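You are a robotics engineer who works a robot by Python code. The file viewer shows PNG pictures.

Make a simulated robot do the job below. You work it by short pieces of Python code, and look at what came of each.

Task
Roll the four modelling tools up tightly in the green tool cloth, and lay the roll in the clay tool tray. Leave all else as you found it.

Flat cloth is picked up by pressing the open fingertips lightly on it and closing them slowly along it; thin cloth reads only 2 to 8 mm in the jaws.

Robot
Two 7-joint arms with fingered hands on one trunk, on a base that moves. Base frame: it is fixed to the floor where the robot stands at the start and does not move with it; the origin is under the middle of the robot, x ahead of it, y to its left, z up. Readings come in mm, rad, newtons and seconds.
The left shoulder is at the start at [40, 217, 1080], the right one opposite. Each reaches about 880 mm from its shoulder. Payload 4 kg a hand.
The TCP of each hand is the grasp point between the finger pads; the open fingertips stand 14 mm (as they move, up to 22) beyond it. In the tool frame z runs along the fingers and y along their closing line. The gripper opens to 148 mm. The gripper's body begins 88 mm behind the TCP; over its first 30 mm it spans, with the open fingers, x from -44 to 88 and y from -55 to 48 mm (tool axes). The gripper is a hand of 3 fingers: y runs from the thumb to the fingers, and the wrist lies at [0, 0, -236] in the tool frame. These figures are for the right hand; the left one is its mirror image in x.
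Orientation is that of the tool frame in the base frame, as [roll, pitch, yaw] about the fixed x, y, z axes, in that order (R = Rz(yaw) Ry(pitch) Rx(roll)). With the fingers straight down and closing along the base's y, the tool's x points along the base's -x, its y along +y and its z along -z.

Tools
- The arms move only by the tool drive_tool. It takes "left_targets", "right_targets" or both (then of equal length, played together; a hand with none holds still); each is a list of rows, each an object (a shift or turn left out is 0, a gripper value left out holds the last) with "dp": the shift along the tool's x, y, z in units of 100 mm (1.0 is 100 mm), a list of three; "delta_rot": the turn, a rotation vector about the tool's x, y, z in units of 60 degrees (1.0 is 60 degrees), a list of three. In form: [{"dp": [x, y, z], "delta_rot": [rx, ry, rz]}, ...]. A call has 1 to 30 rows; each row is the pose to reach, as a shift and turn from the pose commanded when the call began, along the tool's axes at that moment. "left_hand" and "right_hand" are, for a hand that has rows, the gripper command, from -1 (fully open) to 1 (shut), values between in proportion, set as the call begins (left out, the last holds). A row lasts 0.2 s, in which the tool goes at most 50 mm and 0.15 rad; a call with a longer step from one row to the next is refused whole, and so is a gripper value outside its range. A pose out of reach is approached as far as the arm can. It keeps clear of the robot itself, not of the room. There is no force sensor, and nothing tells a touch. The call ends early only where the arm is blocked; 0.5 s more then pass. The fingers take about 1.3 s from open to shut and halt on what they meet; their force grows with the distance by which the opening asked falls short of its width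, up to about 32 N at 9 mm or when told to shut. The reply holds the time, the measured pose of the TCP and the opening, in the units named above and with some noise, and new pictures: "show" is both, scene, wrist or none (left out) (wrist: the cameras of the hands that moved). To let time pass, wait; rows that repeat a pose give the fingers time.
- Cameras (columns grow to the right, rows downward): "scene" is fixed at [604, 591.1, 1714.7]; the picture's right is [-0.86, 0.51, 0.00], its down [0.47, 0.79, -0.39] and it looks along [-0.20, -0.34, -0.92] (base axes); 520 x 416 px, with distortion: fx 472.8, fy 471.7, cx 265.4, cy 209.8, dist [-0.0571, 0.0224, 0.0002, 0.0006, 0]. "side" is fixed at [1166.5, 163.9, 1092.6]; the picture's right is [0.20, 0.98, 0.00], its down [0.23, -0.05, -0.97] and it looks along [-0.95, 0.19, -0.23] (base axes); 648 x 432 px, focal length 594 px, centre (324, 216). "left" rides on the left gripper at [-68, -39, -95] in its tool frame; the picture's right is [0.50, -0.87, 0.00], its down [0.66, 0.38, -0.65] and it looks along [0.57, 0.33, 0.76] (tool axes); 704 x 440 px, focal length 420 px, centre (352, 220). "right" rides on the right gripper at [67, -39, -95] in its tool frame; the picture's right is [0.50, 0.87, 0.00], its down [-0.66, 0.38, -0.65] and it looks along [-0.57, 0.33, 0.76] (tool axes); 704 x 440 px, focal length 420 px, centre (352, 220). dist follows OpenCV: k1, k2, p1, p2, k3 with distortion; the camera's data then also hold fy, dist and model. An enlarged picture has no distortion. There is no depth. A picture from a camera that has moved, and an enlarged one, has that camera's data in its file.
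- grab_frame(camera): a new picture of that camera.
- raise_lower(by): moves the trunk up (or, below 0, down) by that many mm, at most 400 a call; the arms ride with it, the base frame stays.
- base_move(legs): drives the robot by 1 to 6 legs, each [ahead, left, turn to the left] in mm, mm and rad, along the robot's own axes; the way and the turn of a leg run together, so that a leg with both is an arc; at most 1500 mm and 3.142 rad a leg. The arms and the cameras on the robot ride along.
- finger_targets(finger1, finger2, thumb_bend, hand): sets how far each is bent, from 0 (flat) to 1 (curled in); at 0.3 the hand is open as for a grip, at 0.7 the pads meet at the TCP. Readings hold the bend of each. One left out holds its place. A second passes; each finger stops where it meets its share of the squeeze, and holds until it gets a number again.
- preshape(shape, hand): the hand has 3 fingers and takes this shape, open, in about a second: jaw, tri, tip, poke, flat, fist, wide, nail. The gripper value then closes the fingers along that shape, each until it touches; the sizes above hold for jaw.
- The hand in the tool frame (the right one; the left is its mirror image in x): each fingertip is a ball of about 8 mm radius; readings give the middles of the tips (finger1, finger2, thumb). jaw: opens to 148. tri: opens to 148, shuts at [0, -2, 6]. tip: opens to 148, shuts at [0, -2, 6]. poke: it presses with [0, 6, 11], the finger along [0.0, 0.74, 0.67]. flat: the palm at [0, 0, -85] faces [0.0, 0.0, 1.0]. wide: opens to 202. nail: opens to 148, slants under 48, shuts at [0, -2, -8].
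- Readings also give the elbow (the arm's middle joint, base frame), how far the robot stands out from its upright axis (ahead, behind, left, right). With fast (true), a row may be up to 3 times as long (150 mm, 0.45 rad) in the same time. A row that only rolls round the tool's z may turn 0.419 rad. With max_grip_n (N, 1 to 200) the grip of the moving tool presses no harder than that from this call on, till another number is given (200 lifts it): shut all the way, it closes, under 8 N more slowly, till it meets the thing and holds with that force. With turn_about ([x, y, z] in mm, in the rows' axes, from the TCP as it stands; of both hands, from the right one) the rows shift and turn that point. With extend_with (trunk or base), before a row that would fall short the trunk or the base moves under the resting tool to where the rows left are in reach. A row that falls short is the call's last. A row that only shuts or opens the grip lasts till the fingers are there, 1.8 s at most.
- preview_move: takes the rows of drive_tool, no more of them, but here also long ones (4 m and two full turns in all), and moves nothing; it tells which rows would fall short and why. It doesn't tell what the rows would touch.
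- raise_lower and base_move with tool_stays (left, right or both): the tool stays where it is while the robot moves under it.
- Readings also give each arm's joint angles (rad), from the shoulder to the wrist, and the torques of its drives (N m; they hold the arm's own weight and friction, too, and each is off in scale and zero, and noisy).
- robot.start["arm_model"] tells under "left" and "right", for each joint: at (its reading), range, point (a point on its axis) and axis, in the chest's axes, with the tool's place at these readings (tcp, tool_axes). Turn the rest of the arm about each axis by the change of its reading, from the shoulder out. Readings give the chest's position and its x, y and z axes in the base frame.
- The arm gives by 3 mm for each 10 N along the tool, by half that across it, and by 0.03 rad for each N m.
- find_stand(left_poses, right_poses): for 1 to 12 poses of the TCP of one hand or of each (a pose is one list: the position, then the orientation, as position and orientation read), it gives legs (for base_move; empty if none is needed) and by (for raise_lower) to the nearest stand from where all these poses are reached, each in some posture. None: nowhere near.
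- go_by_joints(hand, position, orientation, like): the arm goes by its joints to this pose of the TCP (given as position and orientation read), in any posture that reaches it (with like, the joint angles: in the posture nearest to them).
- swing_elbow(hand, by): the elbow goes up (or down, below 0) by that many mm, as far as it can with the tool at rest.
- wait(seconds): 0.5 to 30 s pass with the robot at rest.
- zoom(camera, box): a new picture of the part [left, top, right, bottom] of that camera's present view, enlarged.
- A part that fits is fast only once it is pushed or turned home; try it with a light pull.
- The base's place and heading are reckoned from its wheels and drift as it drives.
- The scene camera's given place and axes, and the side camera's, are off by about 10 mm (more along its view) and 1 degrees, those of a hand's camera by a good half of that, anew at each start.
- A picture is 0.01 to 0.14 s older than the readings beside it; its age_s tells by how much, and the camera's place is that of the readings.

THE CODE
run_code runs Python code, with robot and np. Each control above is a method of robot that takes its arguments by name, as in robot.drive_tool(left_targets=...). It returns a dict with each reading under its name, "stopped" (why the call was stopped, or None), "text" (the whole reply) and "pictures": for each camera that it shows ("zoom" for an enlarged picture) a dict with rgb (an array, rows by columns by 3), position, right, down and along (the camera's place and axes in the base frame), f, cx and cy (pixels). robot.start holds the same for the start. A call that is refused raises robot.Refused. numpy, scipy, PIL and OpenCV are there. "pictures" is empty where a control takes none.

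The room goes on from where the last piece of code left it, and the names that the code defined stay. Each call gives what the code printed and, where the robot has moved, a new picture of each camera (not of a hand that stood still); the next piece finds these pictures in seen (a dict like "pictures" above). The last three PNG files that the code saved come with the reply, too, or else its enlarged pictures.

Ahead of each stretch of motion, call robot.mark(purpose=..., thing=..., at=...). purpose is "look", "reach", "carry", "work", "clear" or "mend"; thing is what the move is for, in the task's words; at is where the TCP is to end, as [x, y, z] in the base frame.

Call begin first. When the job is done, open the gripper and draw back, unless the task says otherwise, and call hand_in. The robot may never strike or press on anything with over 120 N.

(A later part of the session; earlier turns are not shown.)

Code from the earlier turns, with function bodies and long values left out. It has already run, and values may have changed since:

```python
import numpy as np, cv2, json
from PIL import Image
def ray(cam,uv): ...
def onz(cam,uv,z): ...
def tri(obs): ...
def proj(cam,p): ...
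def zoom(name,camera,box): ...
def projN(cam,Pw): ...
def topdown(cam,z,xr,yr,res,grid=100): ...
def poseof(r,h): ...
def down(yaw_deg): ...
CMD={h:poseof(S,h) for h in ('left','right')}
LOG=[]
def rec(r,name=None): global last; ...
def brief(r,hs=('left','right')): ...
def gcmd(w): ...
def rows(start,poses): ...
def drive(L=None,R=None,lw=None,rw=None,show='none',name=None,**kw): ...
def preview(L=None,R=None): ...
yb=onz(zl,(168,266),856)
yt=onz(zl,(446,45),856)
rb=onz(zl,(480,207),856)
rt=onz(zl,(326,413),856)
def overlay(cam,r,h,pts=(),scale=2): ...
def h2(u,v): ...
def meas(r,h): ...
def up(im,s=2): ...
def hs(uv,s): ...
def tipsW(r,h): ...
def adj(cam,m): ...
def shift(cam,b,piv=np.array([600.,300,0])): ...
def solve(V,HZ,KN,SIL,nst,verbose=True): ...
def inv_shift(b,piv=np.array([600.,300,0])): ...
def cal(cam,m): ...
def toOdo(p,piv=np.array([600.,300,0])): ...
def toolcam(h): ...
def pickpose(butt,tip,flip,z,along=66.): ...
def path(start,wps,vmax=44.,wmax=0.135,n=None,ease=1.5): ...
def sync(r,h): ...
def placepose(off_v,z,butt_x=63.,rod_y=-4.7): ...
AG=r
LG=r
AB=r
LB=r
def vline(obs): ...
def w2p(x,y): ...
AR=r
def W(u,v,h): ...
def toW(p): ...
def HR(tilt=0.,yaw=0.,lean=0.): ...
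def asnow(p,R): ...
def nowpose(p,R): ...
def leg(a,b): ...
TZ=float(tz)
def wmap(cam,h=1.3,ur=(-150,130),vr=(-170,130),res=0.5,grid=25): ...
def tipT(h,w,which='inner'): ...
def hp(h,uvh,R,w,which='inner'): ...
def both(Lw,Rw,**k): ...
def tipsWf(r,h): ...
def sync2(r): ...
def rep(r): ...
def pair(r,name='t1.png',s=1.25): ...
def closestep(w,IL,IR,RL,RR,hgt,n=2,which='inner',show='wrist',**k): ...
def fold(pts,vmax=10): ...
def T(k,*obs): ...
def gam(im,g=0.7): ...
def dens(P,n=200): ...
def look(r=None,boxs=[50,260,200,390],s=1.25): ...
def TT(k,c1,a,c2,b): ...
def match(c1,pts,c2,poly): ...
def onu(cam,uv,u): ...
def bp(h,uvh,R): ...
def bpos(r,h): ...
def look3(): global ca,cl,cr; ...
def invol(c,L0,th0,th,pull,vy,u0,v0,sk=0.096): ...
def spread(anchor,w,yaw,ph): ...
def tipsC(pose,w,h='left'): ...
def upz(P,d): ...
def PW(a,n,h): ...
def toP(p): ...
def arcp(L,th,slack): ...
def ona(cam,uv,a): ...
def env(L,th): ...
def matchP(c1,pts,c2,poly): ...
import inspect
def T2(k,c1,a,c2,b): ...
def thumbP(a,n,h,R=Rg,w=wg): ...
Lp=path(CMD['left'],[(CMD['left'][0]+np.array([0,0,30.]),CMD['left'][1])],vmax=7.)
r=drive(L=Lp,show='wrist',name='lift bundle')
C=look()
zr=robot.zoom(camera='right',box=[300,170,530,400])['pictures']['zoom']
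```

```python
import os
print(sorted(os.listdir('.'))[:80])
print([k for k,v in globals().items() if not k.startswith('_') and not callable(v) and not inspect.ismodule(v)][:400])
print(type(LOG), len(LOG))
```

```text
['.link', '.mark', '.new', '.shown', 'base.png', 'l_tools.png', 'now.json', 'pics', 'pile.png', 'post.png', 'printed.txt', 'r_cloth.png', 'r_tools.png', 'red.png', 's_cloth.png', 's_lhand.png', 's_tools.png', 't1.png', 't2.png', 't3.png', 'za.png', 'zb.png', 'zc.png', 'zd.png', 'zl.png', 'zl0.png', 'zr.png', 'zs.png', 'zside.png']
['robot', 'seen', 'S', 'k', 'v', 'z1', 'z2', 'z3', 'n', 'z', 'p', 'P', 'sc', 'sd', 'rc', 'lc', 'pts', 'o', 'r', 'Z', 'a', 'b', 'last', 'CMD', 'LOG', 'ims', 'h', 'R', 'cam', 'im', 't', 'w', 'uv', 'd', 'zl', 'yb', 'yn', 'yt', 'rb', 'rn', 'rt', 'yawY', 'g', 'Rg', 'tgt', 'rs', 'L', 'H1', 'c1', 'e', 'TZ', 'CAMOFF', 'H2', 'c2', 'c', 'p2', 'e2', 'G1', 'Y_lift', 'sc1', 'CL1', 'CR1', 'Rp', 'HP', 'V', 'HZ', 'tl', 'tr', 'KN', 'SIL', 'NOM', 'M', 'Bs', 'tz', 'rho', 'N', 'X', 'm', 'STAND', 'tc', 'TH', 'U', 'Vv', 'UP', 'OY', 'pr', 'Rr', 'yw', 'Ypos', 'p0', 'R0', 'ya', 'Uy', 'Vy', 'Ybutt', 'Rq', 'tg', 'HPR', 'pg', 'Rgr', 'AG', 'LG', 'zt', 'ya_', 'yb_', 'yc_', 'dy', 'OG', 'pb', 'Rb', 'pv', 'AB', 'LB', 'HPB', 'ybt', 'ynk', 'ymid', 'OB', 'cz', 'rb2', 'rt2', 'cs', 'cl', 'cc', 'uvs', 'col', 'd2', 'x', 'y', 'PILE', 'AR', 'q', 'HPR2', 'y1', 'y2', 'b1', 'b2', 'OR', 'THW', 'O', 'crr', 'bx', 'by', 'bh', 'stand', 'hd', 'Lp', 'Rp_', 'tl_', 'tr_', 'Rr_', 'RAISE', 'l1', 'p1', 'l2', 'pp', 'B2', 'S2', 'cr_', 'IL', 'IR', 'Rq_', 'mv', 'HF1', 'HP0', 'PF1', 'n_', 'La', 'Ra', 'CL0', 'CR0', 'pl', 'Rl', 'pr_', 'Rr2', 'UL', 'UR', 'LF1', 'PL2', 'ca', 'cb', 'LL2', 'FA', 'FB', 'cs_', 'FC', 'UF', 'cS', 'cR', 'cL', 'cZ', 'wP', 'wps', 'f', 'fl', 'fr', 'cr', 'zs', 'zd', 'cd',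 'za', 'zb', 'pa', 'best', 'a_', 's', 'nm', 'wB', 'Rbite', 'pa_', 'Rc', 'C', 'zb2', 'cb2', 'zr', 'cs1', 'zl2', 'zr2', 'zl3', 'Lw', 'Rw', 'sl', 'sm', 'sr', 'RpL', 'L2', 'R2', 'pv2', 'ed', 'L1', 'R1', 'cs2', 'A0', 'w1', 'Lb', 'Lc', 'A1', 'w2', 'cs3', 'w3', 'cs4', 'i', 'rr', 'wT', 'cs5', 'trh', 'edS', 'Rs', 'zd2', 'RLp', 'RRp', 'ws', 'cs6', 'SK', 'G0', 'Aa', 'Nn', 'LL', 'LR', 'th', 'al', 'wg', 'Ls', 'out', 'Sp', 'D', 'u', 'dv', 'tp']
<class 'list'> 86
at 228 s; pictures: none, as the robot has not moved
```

```python
print('AG',AG,'LG',LG,'AB',AB,'LB',LB,'AR',AR)
for k in ('yb','yn','yt','rb','rn','rt','ybt','ynk','ymid','rb2','rt2','y1','y2','b1','b2','PILE'):
    try: print(k,np.round(globals()[k],1))
    except Exception as e: print(k,e)
print(sorted(os.listdir('pics'))[-12:],len(os.listdir('pics')))
```

```text
[ 71,  65,  54],
        [ 71,  65,  54]]], shape=(440, 704, 3), dtype=uint8)}}} LB {'stopped': None, 'text': "time_s: 41.1\nleft_position: [455.4, 135.1, 902.4]\nleft_orientation: [3.136, -0.002, 0.136]\nleft_grip_width: 20.7\nleft_shape: jaw\nleft_bend: [0.71, 0.71, 0.65]\nleft_fingertips: [[-7.3, 6.9, 2.6], [7.1, 7.4, 2.1], [1.0, -14.3, 3.5]]\nleft_joint angles: [1.456, 0.801, -1.182, 2.3, -2.306, 2.347, 2.681]\nleft_joint torques: [14.11, 0.71, 4.41, -0.48, -0.12, 0.05, -0.07]\nleft_elbow: [493.6, 401.8, 1062.6]\nright_position: [488.7, -12.8, 1074.4]\nright_orientation: [-3.139, 0.0, 2.797]\nright_grip_width: 147.7\nright_shape: jaw\nright_bend: [0.3, 0.3, 0.3]\nright_fingertips: [[71.4, 40.7, 6.0], [-70.9, 41.6, 5.0], [-0.7, -82.5, 6.0]]\nright_joint angles: [2.105, 0.017, -1.585, 1.332, 2.796, -2.08, 0.476]\nright_joint torques: [16.84, 3.31, 5.52, -2.37, 0.09, 0.02, 0.04]\nright_elbow: [315.4, -228.2, 1264.6]\nleft joints allow a turn about the tool's z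 of: [5.934, -0.698]\ntrunk travel left (down, up): [-249.0, 256.0]\nrobot x, y, heading: [43.0, 73.1, -0.346]\nstands out: [530.0, 276.0, 534.0, 276.0]\nchest position: [49.2, 71.7, 1079.5]\nchest axes: [[0.9414, -0.3371, -0.0044], [0.3371, 0.9415, -0.0015], [0.0046, -0.0001, 1.0]]", 'time_s': 41.1, 'left_position': [455.4, 135.1, 902.4], 'left_orientation': [3.136, -0.002, 0.136], 'left_grip_width': 20.7, 'left_shape': 'jaw', 'left_bend': [0.71, 0.71, 0.65], 'left_fingertips': [[-7.3, 6.9, 2.6], [7.1, 7.4, 2.1], [1.0, -14.3, 3.5]], 'left_joint angles': [1.456, 0.801, -1.182, 2.3, -2.306, 2.347, 2.681], 'left_joint torques': [14.11, 0.71, 4.41, -0.48, -0.12, 0.05, -0.07], 'left_elbow': [493.6, 401.8, 1062.6], 'right_position': [488.7, -12.8, 1074.4], 'right_orientation': [-3.139, 0.0, 2.797], 'right_grip_width': 147.7, 'right_shape': 'jaw', 'right_bend': [0.3, 0.3, 0.3], 'right_fingertips': [[71.4, 40.7, 6.0], [-70.9, 41.6, 5.0], [-0.7, -82.5, 6.0]], 'right_joint angles': [2.105, 0.017, -1.585, 1.332, 2.796, -2.08, 0.476], 'right_joint torques': [16.84, 3.31, 5.52, -2.37, 0.09, 0.02, 0.04], 'right_elbow': [315.4, -228.2, 1264.6], "left joints allow a turn about the tool's z of": [5.934, -0.698], 'trunk travel left (down, up)': [-249.0, 256.0], 'robot x, y, heading': [43.0, 73.1, -0.346], 'stands out': [530.0, 276.0, 534.0, 276.0], 'chest position': [49.2, 71.7, 1079.5], 'chest axes': [[0.9414, -0.3371, -0.0044], [0.3371, 0.9415, -0.0015], [0.0046, -0.0001, 1.0]], 'pictures': {'left': {'position': array([382.2, 163.5, 998.8]), 'right': array([ 0.4,  0.9, -0. ]), 'down': array([ 0.7, -0.3,  0.7]), 'along': array([ 0.6, -0.2, -0.8]), 'f': 419.7, 'cx': 352.0, 'cy': 220.0, 'age_s': 0.04, 'rgb': array([[[110, 111, 112],
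        [110, 110, 111],
        [110, 110, 112],
        ...,
        [221, 190, 139],
        [220, 191, 139],
        [224, 194, 143]],

       [[111, 111, 112],
        [112, 113, 114],
        [110, 111, 112],
        ...,
        [220, 190, 138],
        [221, 191, 140],
        [225, 196, 145]],

       [[109, 109, 111],
        [111, 112, 113],
        [112, 112, 114],
        ...,
        [220, 190, 139],
        [221, 191, 140],
        [221, 194, 143]],

       ...,

       [[ 90,  89,  83],
        [ 88,  88,  81],
        [ 90,  90,  83],
        ...,
        [ 91,  88,  79],
        [ 91,  88,  78],
        [ 92,  89,  80]],

       [[ 89,  87,  80],
        [ 89,  89,  82],
        [ 89,  89,  82],
        ...,
        [ 93,  90,  81],
        [ 92,  89,  80],
        [ 91,  88,  79]],

       [[ 89,  86,  80],
        [ 88,  87,  80],
        [ 88,  88,  81],
        ...,
        [ 92,  89,  81],
        [ 91,  88,  79],
        [ 91,  88,  80]]], shape=(440, 704, 3), dtype=uint8)}}} AR {'stopped': None, 'text': "time_s: 50.1\nleft_position: [286.4, 551.5, 865.0]\nleft_orientation: [3.14, 0.001, -0.926]\nleft_grip_width: 44.4\nleft_shape: jaw\nleft_bend: [0.58, 0.58, 0.58]\nleft_fingertips: [[-26.1, 14.6, 5.5], [26.2, 14.4, 6.4], [-0.6, -29.8, 7.0]]\nleft_joint angles: [1.682, 2.396, -1.491, 2.344, -2.278, 2.162, 0.182]\nleft_joint torques: [-6.31, -2.46, 4.78, -0.05, -0.11, 0.05, 0.02]\nleft_elbow: [12.1, 599.9, 1052.8]\nright_position: [488.6, -12.9, 1074.4]\nright_orientation: [-3.141, 0.0, 2.797]\nright_grip_width: 147.7\nright_shape: jaw\nright_bend: [0.3, 0.3, 0.3]\nright_fingertips: [[71.4, 40.7, 6.0], [-70.9, 41.6, 5.0], [-0.7, -82.5, 6.0]]\nright_joint angles: [2.101, 0.017, -1.587, 1.325, 2.796, -2.084, 0.471]\nright_joint torques: [17.12, 2.05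, 5.33, -2.82, 0.11, 0.03, 0.0]\nright_elbow: [312.1, -228.9, 1262.8]\nleft joints allow a turn about the tool's z of: [3.491, -3.316]\ntrunk travel left (down, up): [-249.0, 256.0]\nrobot x, y, heading: [43.0, 73.0, -0.346]\nstands out: [530.0, 276.0, 632.0, 276.0]\nchest position: [45.6, 73.8, 1079.0]\nchest axes: [[0.9415, -0.3371, -0.0021], [0.3371, 0.9415, -0.0022], [0.0027, 0.0013, 1.0]]", 'time_s': 50.1, 'left_position': [286.4, 551.5, 865.0], 'left_orientation': [3.14, 0.001, -0.926], 'left_grip_width': 44.4, 'left_shape': 'jaw', 'left_bend': [0.58, 0.58, 0.58], 'left_fingertips': [[-26.1, 14.6, 5.5], [26.2, 14.4, 6.4], [-0.6, -29.8, 7.0]], 'left_joint angles': [1.682, 2.396, -1.491, 2.344, -2.278, 2.162, 0.182], 'left_joint torques': [-6.31, -2.46, 4.78, -0.05, -0.11, 0.05, 0.02], 'left_elbow': [12.1, 599.9, 1052.8], 'right_position': [488.6, -12.9, 1074.4], 'right_orientation': [-3.141, 0.0, 2.797], 'right_grip_width': 147.7, 'right_shape': 'jaw', 'right_bend': [0.3, 0.3, 0.3], 'right_fingertips': [[71.4, 40.7, 6.0], [-70.9, 41.6, 5.0], [-0.7, -82.5, 6.0]], 'right_joint angles': [2.101, 0.017, -1.587, 1.325, 2.796, -2.084, 0.471], 'right_joint torques': [17.12, 2.05, 5.33, -2.82, 0.11, 0.03, 0.0], 'right_elbow': [312.1, -228.9, 1262.8], "left joints allow a turn about the tool's z of": [3.491, -3.316], 'trunk travel left (down, up)': [-249.0, 256.0], 'robot x, y, heading': [43.0, 73.0, -0.346], 'stands out': [530.0, 276.0, 632.0, 276.0], 'chest position': [45.6, 73.8, 1079.0], 'chest axes': [[0.9415, -0.3371, -0.0021], [0.3371, 0.9415, -0.0022], [0.0027, 0.0013, 1.0]], 'pictures': {'left': {'position': array([275.8, 628.9, 959.9]), 'right': array([ 1. ,  0.1, -0. ]), 'down': array([ 0.1, -0.8,  0.7]), 'along': array([ 0.1, -0.6, -0.8]), 'f': 419.7, 'cx': 352.0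, 'cy': 220.0, 'age_s': 0.037, 'rgb': array([[[ 48,  47,  44],
        [ 51,  49,  46],
        [ 50,  49,  46],
        ...,
        [197, 172, 125],
        [197, 173, 124],
        [197, 173, 124]],

       [[ 50,  47,  44],
        [ 51,  49,  45],
        [ 51,  49,  46],
        ...,
        [199, 174, 126],
        [199, 173, 125],
        [199, 174, 125]],

       [[ 49,  47,  44],
        [ 49,  47,  43],
        [ 51,  49,  46],
        ...,
        [201, 174, 126],
        [201, 175, 127],
        [201, 174, 126]],

       ...,

       [[ 54,  99,  97],
        [ 53,  99,  96],
        [ 53,  98,  96],
        ...,
        [ 99,  98,  92],
        [100,  99,  94],
        [ 99,  99,  93]],

       [[ 53,  99,  97],
        [ 53,  98,  97],
        [ 52,  97,  95],
        ...,
        [ 99,  98,  93],
        [100,  99,  94],
        [ 98,  98,  92]],

       [[ 53,  98,  95],
        [ 53,  98,  96],
        [ 53,  99,  96],
        ...,
        [100,  99,  93],
        [100,  99,  93],
        [ 98,  98,  91]]], shape=(440, 704, 3), dtype=uint8)}}}
yb [376.6 640.1 856. ]
yn [396.1 514.4 856. ]
yt [402.1 478.9 856. ]
rb [331.7 496.6 856. ]
rn [263.7 606.2 856. ]
rt [246.8 635.  856. ]
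ybt [63.9 16.2 37.8]
ynk [-59.8  17.3  37.8]
ymid 16.8
rb2 [332.5 500.2 856. ]
rt2 [239.6 624.  856. ]
y1 [-41.8 -11.9  45.1]
y2 [  5.7 -12.4  45.1]
b1 [-32.6 -27.9  45.1]
b2 [ 16.1 -26.4  45.1]
PILE unsupported operand type(s) for *: 'dict' and 'float'
['391_side.json', '391_side.png', '392_left.json', '392_left.png', '393_right.json', '393_right.png', '394_zoom.json', '394_zoom.png', '395_zoom.json', '395_zoom.png', '396_zoom.json', '396_zoom.png'] 1288
at 228 s; pictures: none, as the robot has not moved
```

View /pile.png

```text
The path /pile.png does not exist. Please provide a valid path.
```

```python
print(os.getcwd())
Image.open('pile.png').save('t1.png'); Image.open('s_tools.png').save('t2.png'); Image.open('red.png').save('t3.png')
print(np.linalg.norm(np.array(yb)-np.array(yt)),np.linalg.norm(np.array(rb)-np.array(rt)))
```

```text
/workdir/runs/start0
163.20917192608934 162.39866729085455
at 228 s; pictures: t1.png, t2.png, t3.png
```

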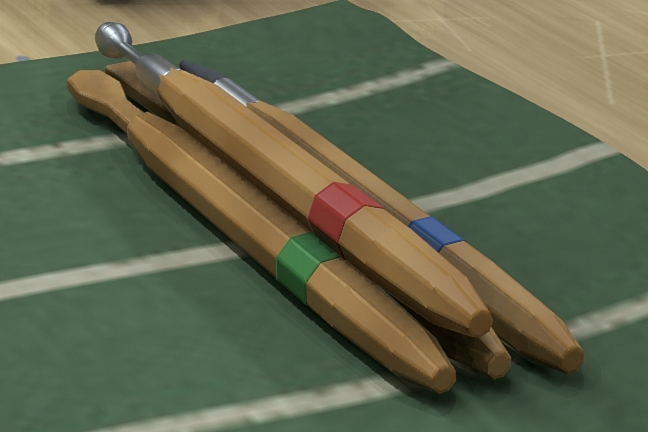

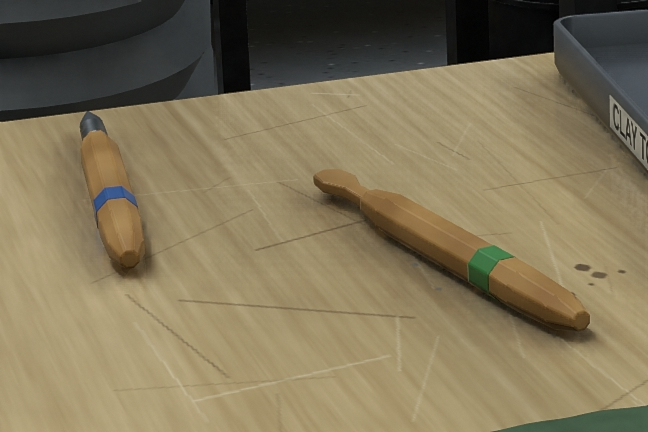

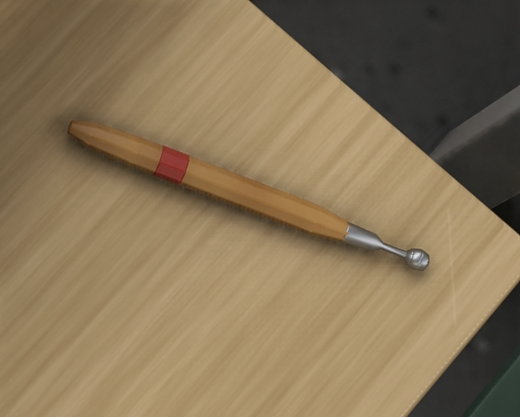

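```python
def strip(c1,pts1,c2,poly2,s2=2.):
    D=dens(np.array(poly2,float),500); out=[]
    for q in pts1:
        best=None
        for a_ in D:
            p,e=tri([(c1,np.array(q,float)),(c2,(np.array(a_)-(s2-1)/2)/s2)]); s=np.sum(np.abs(e))
            if best is None or s<best[0]: best=(s,toP(toW(p)))
        out.append(best[1].round(1).tolist()+[round(float(best[0]),1)])
    print(out); return out
C=look(s=2.)
Image.fromarray(up(gam(C['left']['rgb'],.85),2)).save('t1.png')
print('front edge h=9',[toP(toW(onz(C['left'],q,TZ+9))).round(1).tolist() for q in ((148,0),(190,70),(262,163),(300,222),(333,268),(385,338))])
```

```text
front edge h=9 [[-63.5, -21.1, 9.0], [-43.6, -25.5, 9.0], [-6.4, -28.1, 9.0], [23.1, -33.0, 9.0], [52.3, -36.4, 9.0], [111.2, -42.3, 9.0]]
at 228 s; pictures: t2.png, t3.png, t1.png
```

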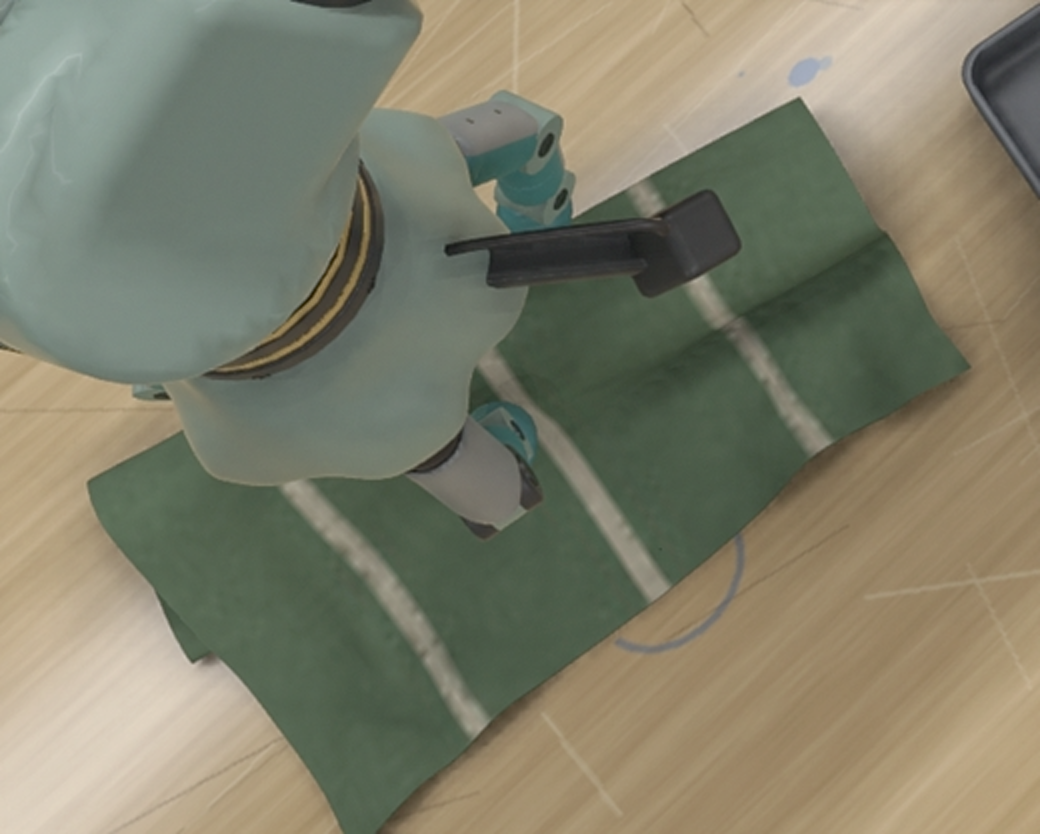

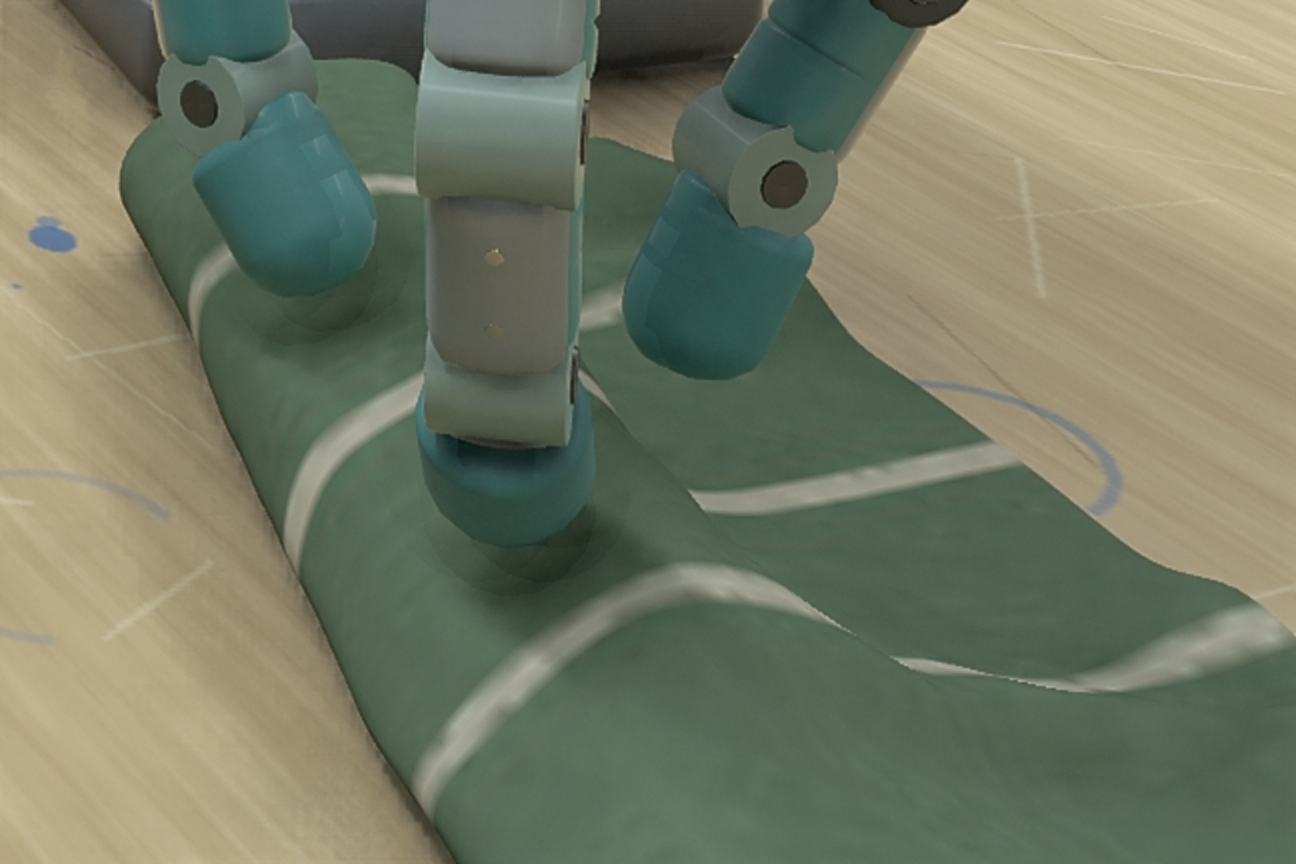

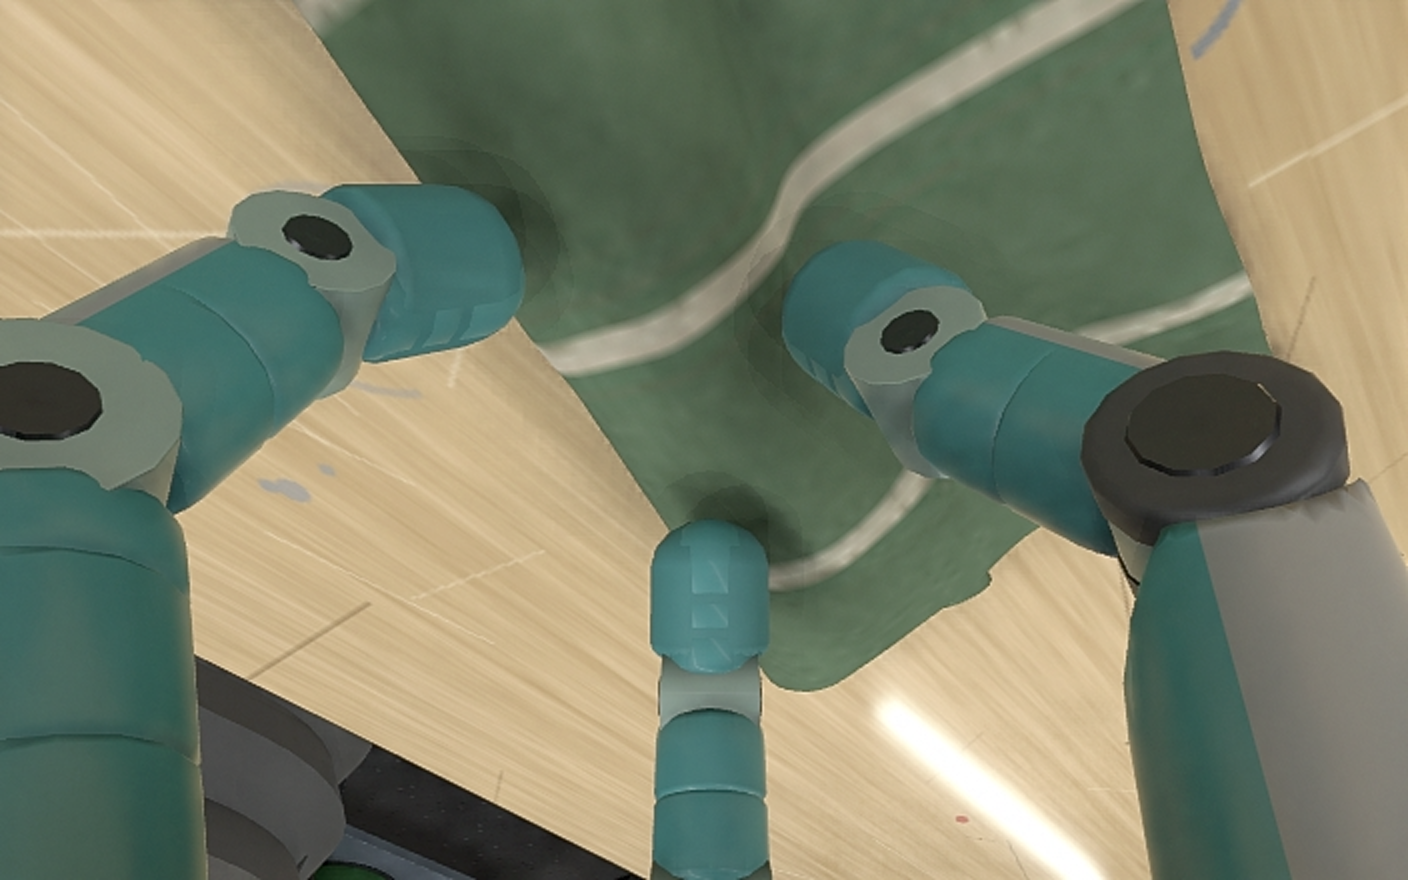

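```python
midS=[(295,570),(298,510),(340,440),(420,385),(500,362),(585,380),(615,412),(660,470),(700,503),(850,480),(1010,452)]
midL=[(550,358),(600,355),(660,335),(710,305),(760,255),(790,195),(830,155),(900,110),(1000,50),(1090,0)]
strip(C['left'],[h2(*q) for q in midL],C['side'],midS)
rS=[(425,795),(450,750),(520,680),(610,610),(700,578),(780,595),(850,632),(930,665),(1090,685),(1180,660),(1270,618)]
rL=[(775,577),(820,565),(865,535),(900,500),(925,478),(1100,335),(1170,318),(1245,283)]
strip(C['left'],[h2(*q) for q in rL],C['side'],rS)
# scene: outline
for k,q,hh in (('front left',(801,99),12),('front right',(88,484),12),('rear loop left',(886,232),10),('rear loop right',(193,661),8),('hem left',(970,368),3),('hem mid',(660,595),2),('hem Lstripe',(824,448),5),('hem Rstripe',(484,728),5)):
    print(k,toP(toW(onz(C['scene'],h2(*q),TZ+hh))).round(1))
```

```text
[[-0.7, -26.1, 13.2, 0.2], [-2.7, -12.3, 24.8, 0.1], [-2.7, -0.8, 28.1, 0.0], [-2.8, 8.0, 27.0, 0.0], [-4.0, 17.3, 22.6, 0.0], [-6.3, 24.2, 14.3, 0.1], [-5.0, 31.2, 5.5, 0.0], [-4.4, 43.4, 2.1, 0.1], [-4.8, 59.3, 1.6, 0.2], [-4.6, 72.7, 1.8, 0.2]]
[[57.9, -13.6, 26.1, 0.0], [56.9, -3.4, 28.3, 0.0], [55.6, 6.8, 26.3, 0.0], [54.6, 15.0, 22.2, 0.1], [55.2, 20.5, 18.6, 0.0], [53.1, 59.0, 2.8, 0.0], [54.2, 70.4, 4.7, 0.1], [52.2, 82.6, 6.2, 0.1]]
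front left [-114.   -10.4   12. ]
front right [106.8 -38.2  12. ]
rear loop left [-112.1   37.8   10. ]
rear loop right [107.1  21.2   8. ]
hem left [-109.5   83.9    3. ]
hem mid [-4.5 83.3  2. ]
hem Lstripe [-63.6  77.9   5. ]
hem Rstripe [52.4 84.7  5. ]
at 228 s; pictures: none, as the robot has not moved
```

```python
G2=np.array(PW(1,0,0)[:2]); SK2=-11.8
A2=np.array([np.cos(np.radians(SK2)),np.sin(np.radians(SK2))]); N2=np.array([-A2[1],A2[0]])
def QW(a,n,h): q=G2+a*A2+n*N2; return (q[0],q[1],h)
def toQ(p): q=np.array(p[:2])-G2; return np.array([q@A2,q@N2,p[2]])
def tipsQ(r): return [toQ(t).round(1).tolist() for t in tipsWf(r,'left')]
Rg=HR(0.7,SK2,0); wg=80
th_=lambda a,n,h,R=None,w=80: hp('left',QW(a,n,h),Rg if R is None else R,w,'thumb')
print('now',toQ(toW(CMD['left'][0])).round(1))
p0,R0=CMD['left']
Lw=[(p0+np.array([0,0,5.])+(th_(0,32,40)[0]-p0)*np.array([.25,.25,0]),R0,6.),th_(0,33,40)+(12.,),th_(0,32,24)+(11.,),th_(0,32,9.4)+(8.,)]
Lp=path(CMD['left'],Lw,vmax=10.)
for p,R in Lp: print([toQ(toW(p+R.apply(tipT('left',80,k)))).round(1).tolist() for k in ('pair','thumb')])
pv=preview(L=Lp)
```

```text
now [ 2.6  6.8 45.7]
[[4.1, -18.3, 41.2], [-0.9, 53.5, 41.2]]
[[3.7, -22.0, 44.6], [-1.3, 49.8, 44.6]]
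[[1.7, -32.2, 43.0], [-0.9, 39.8, 43.4]]
[[-0.0, -39.4, 36.3], [-0.0, 32.6, 37.2]]
[[-0.0, -40.0, 26.1], [-0.0, 32.0, 27.0]]
[[-0.0, -40.0, 17.9], [-0.0, 32.0, 18.7]]
[[-0.0, -40.0, 11.0], [-0.0, 32.0, 11.9]]
[[-0.0, -40.0, 8.5], [-0.0, 32.0, 9.4]]
every row is in reach
left fingertips at the last pose, as now bent (base frame): [[707.0, 294.0, 857.0], [771.0, 293.0, 857.0], [739.0, 332.0, 856.0]]
at 228 s; pictures: scene, side
```

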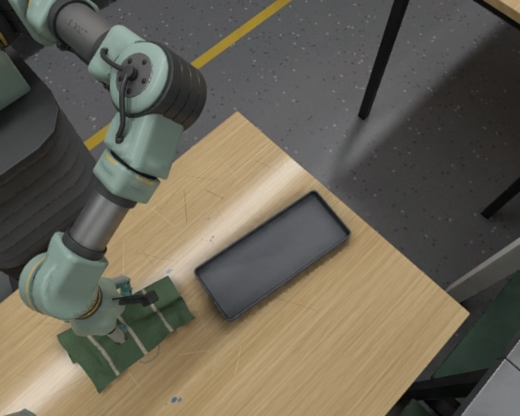

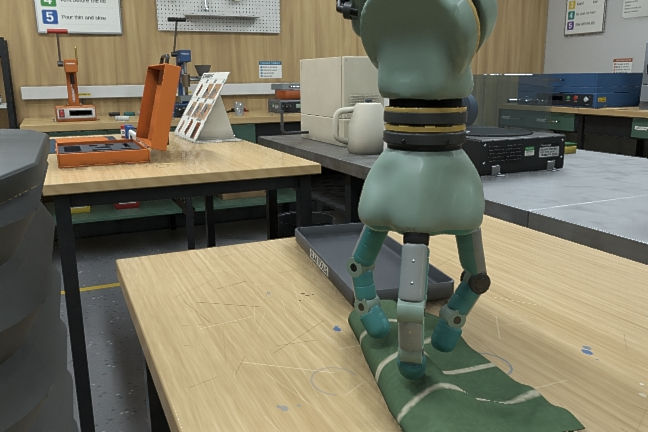

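```python
robot.mark(purpose='mend',thing='roll of tools in the green tool cloth',at=[float(x) for x in Lp[-1][0]])
r=drive(L=Lp,lw=80,max_grip_n=10,show='wrist',name='down on bundle 2')
print(tipsQ(r),r['left_grip_width'],r['left_shape'],r['left_joint torques'],toW(meas(r,'left')[0]).round(1),toW(CMD['left'][0]).round(1))
C=look()
```

```text
[[-40.9, -40.9, 11.3], [41.9, -40.6, 10.7], [1.4, 30.4, 12.0]] 79.7 jaw [15.27, -0.46, 3.8, -1.0, -0.16, 0.01, -0.08] [  8.5 -27.6  17. ] [  7.7 -26.4  14.8]
at 230 s; pictures: scene, left, side, t1.png, t2.png, t3.png
```

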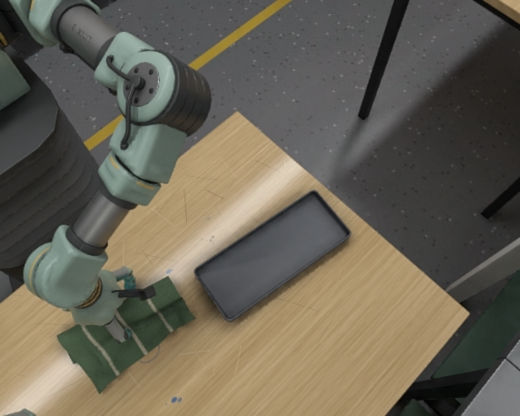

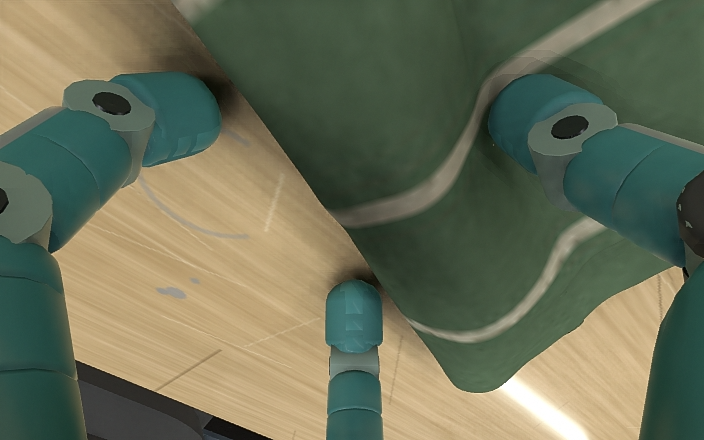

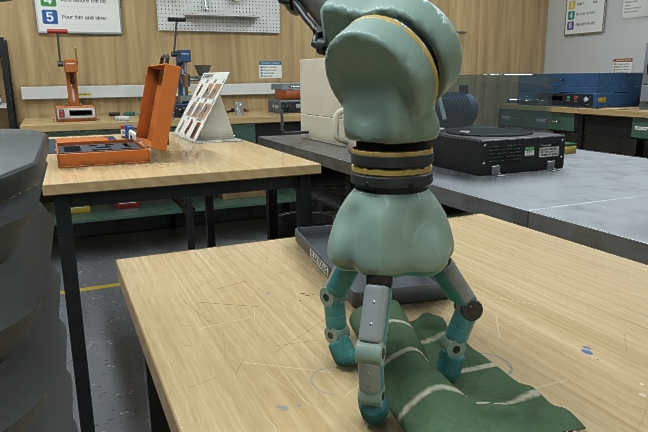

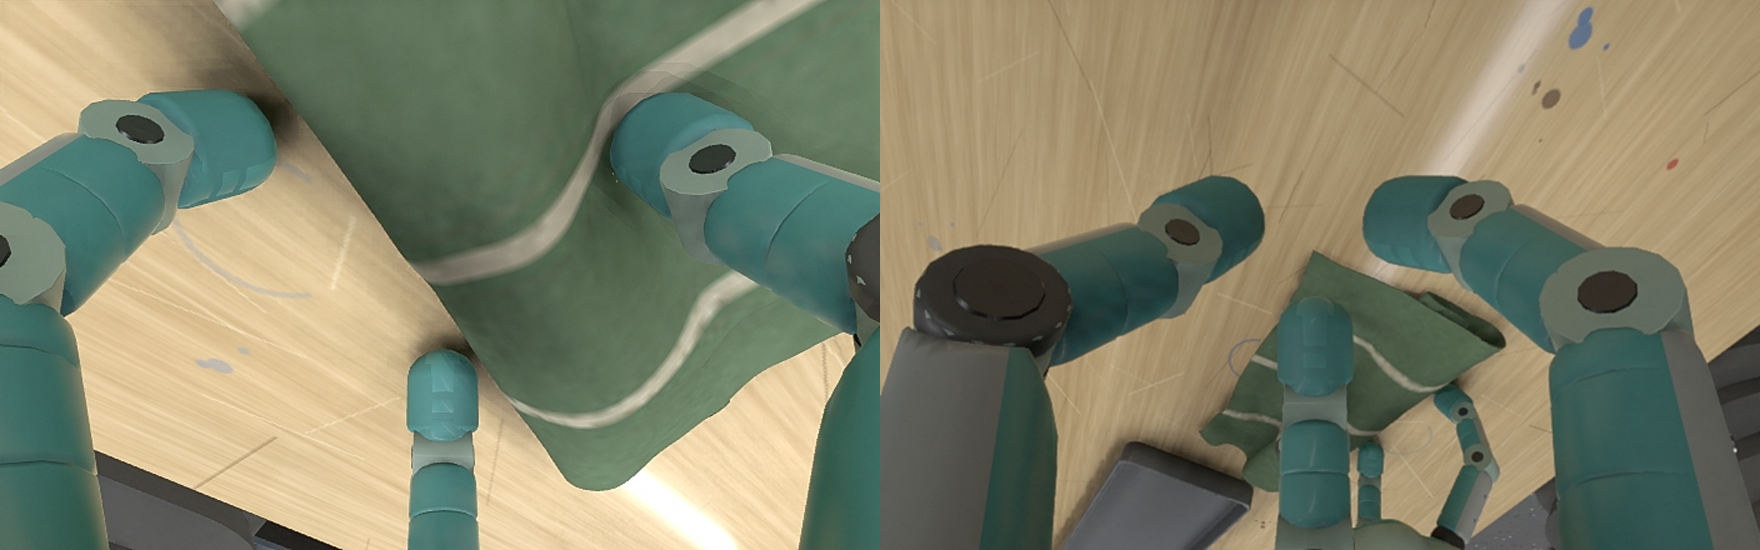

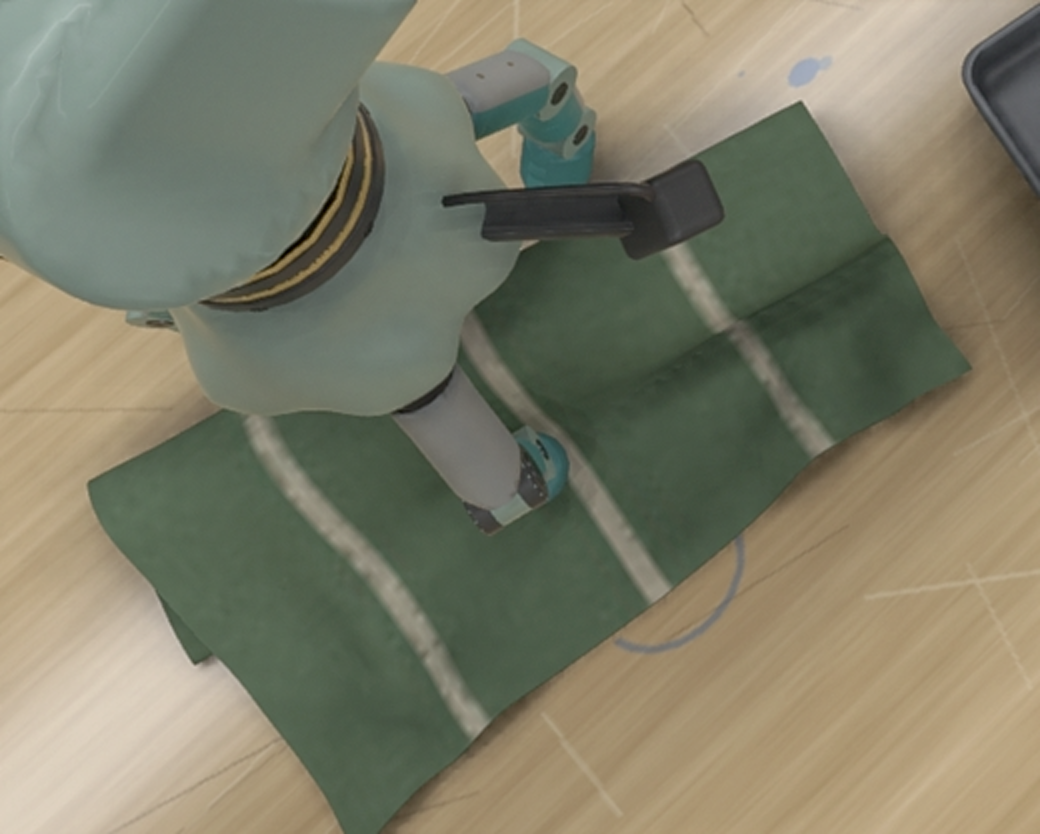

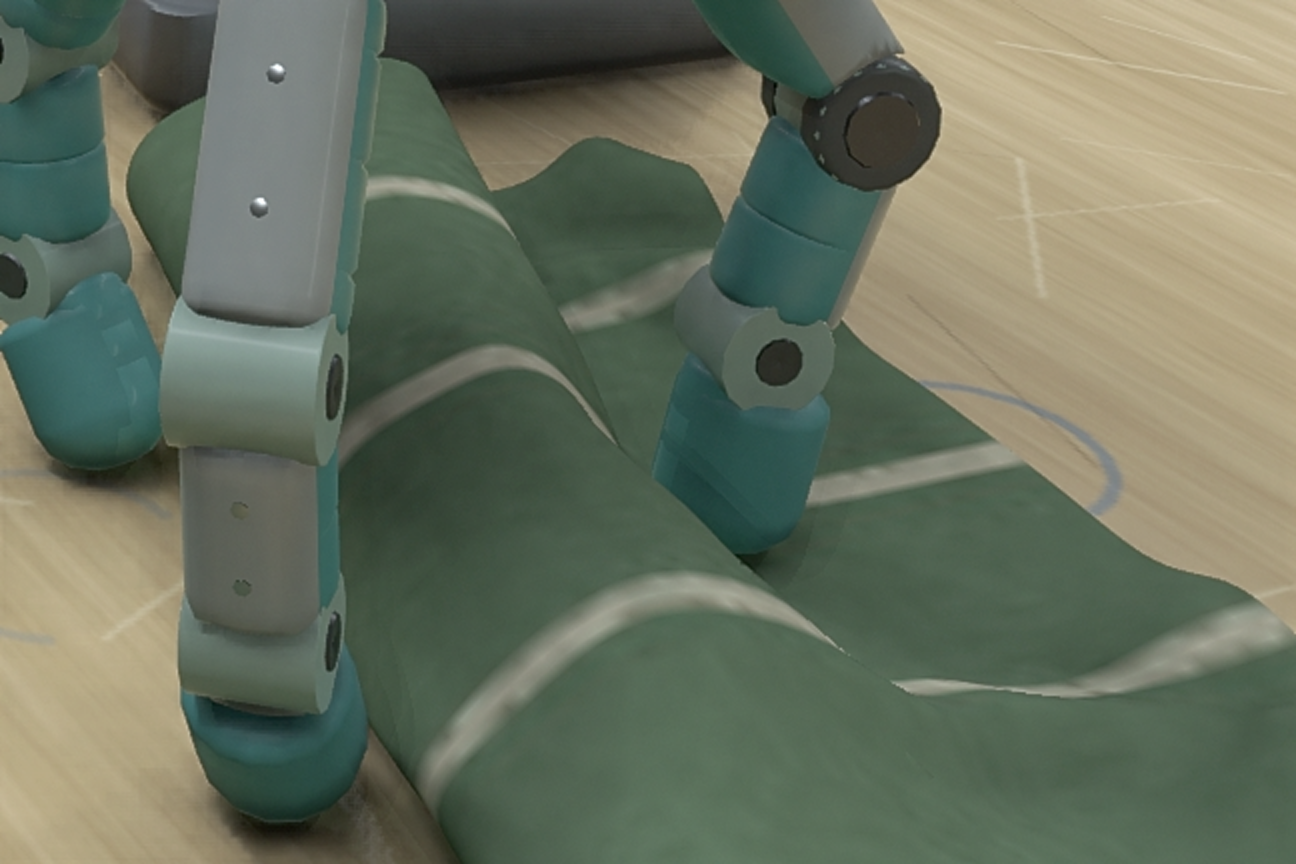

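```python
p0,R0=CMD['left']
Lp=[(p0+np.array([0,0,-2.5]),R0)]
r=drive(L=Lp,name='sink')
print(tipsQ(r),r['left_grip_width'],r['left_joint torques'],toW(meas(r,'left')[0]).round(1),toW(CMD['left'][0]).round(1),r['left_fingertips'])
z=robot.zoom(camera='side',box=[330,330,483,432])['pictures']['zoom']; Image.fromarray(up(gam(z['rgb'],.8),2)).save('t3.png')
```

```text
[[-41.3, -40.7, 11.4], [41.1, -41.1, 11.2], [1.0, 30.6, 11.8]] 79.6 [13.64, -0.96, 2.94, -0.5, -0.05, -0.1, -0.07] [  8.2 -27.3  17. ] [  7.7 -26.4  12.3] [[-41.9, 23.9, 5.6], [40.5, 24.2, 5.5], [0.3, -47.5, 5.4]]
at 231 s; pictures: scene, side, t3.png
```

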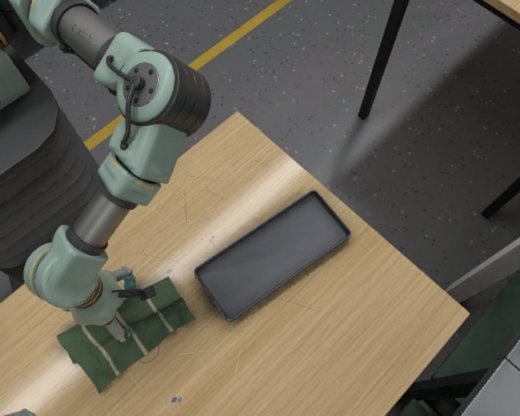

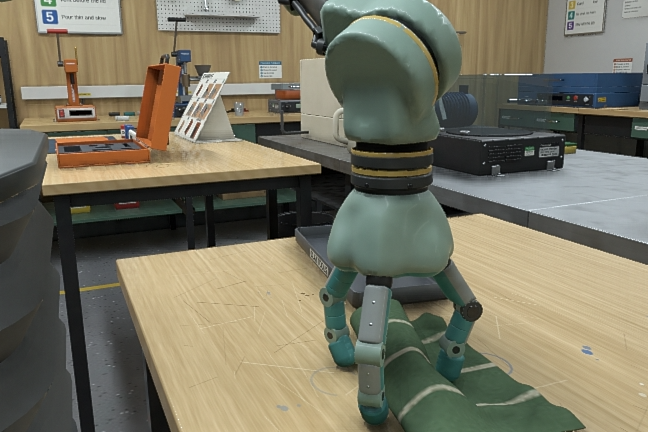

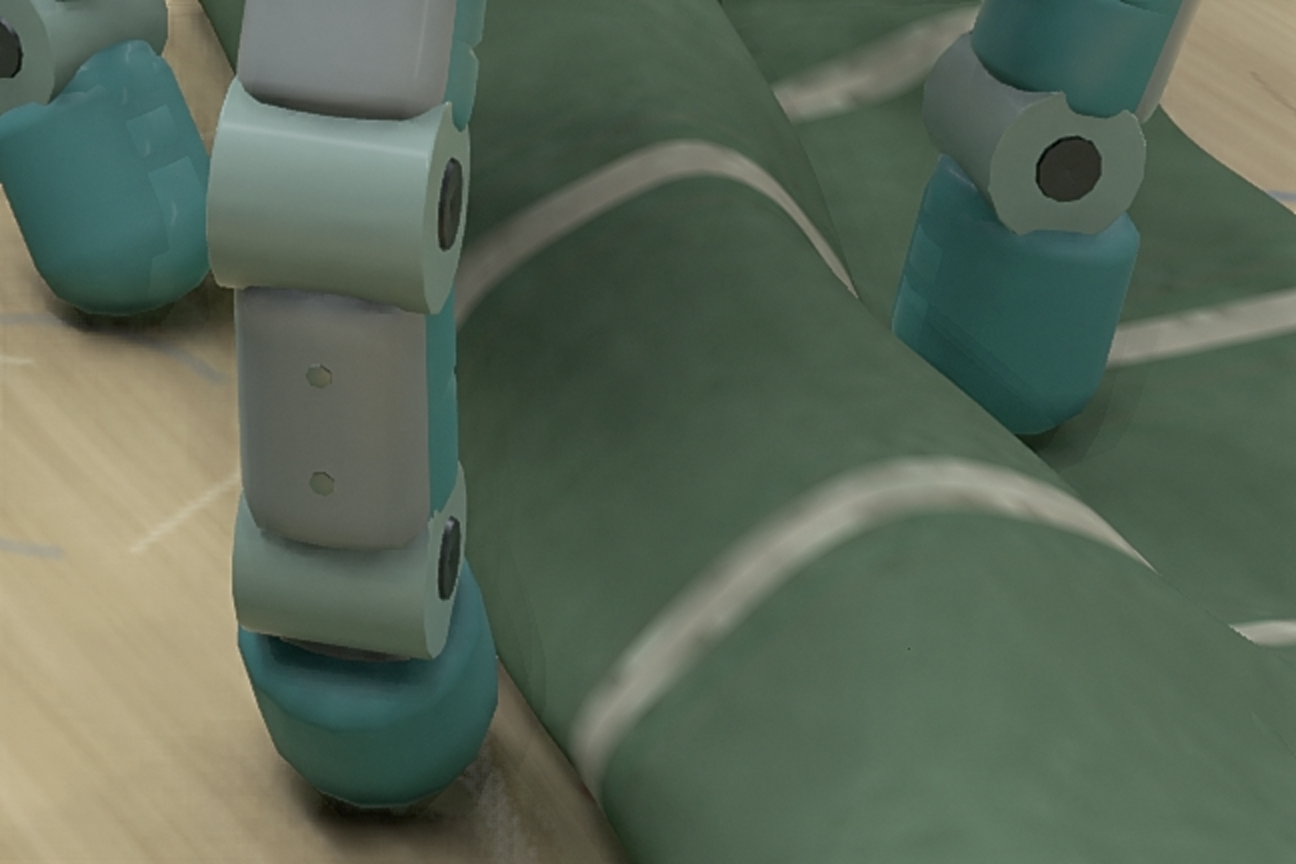

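```python
p0,R0=CMD['left']
dv=W(*QW(0,4.0,0))-W(*QW(0,0,0))
Lp=[(p0+dv*min(1,i/3)+np.array([0,0,dz]),R0) for i,dz in enumerate((4.0,4.0,3.8,3.5,3.2,3.0))]
r=drive(L=Lp,lw=46,max_grip_n=8,show='wrist',name='grip bundle 2')
print(tipsQ(r),r['left_grip_width'],r['left_bend'],r['left_joint torques'],toW(meas(r,'left')[0]).round(1),toW(CMD['left'][0]).round(1),r['left_fingertips'])
C=look()
```

```text
[[-21.7, -29.1, 11.3], [23.3, -30.2, 11.5], [1.4, 20.3, 9.4]] 49.7 [0.6, 0.6, 0.56] [16.4, -0.53, 4.3, -0.27, -0.06, -0.01, -0.02] [  9.5 -23.   15.3] [  8.5 -22.4  15.3] [[-22.7, 16.7, 4.0], [22.3, 17.8, 3.6], [0.4, -32.7, 6.2]]
at 234 s; pictures: scene, left, side, t1.png, t2.png, t3.png
```

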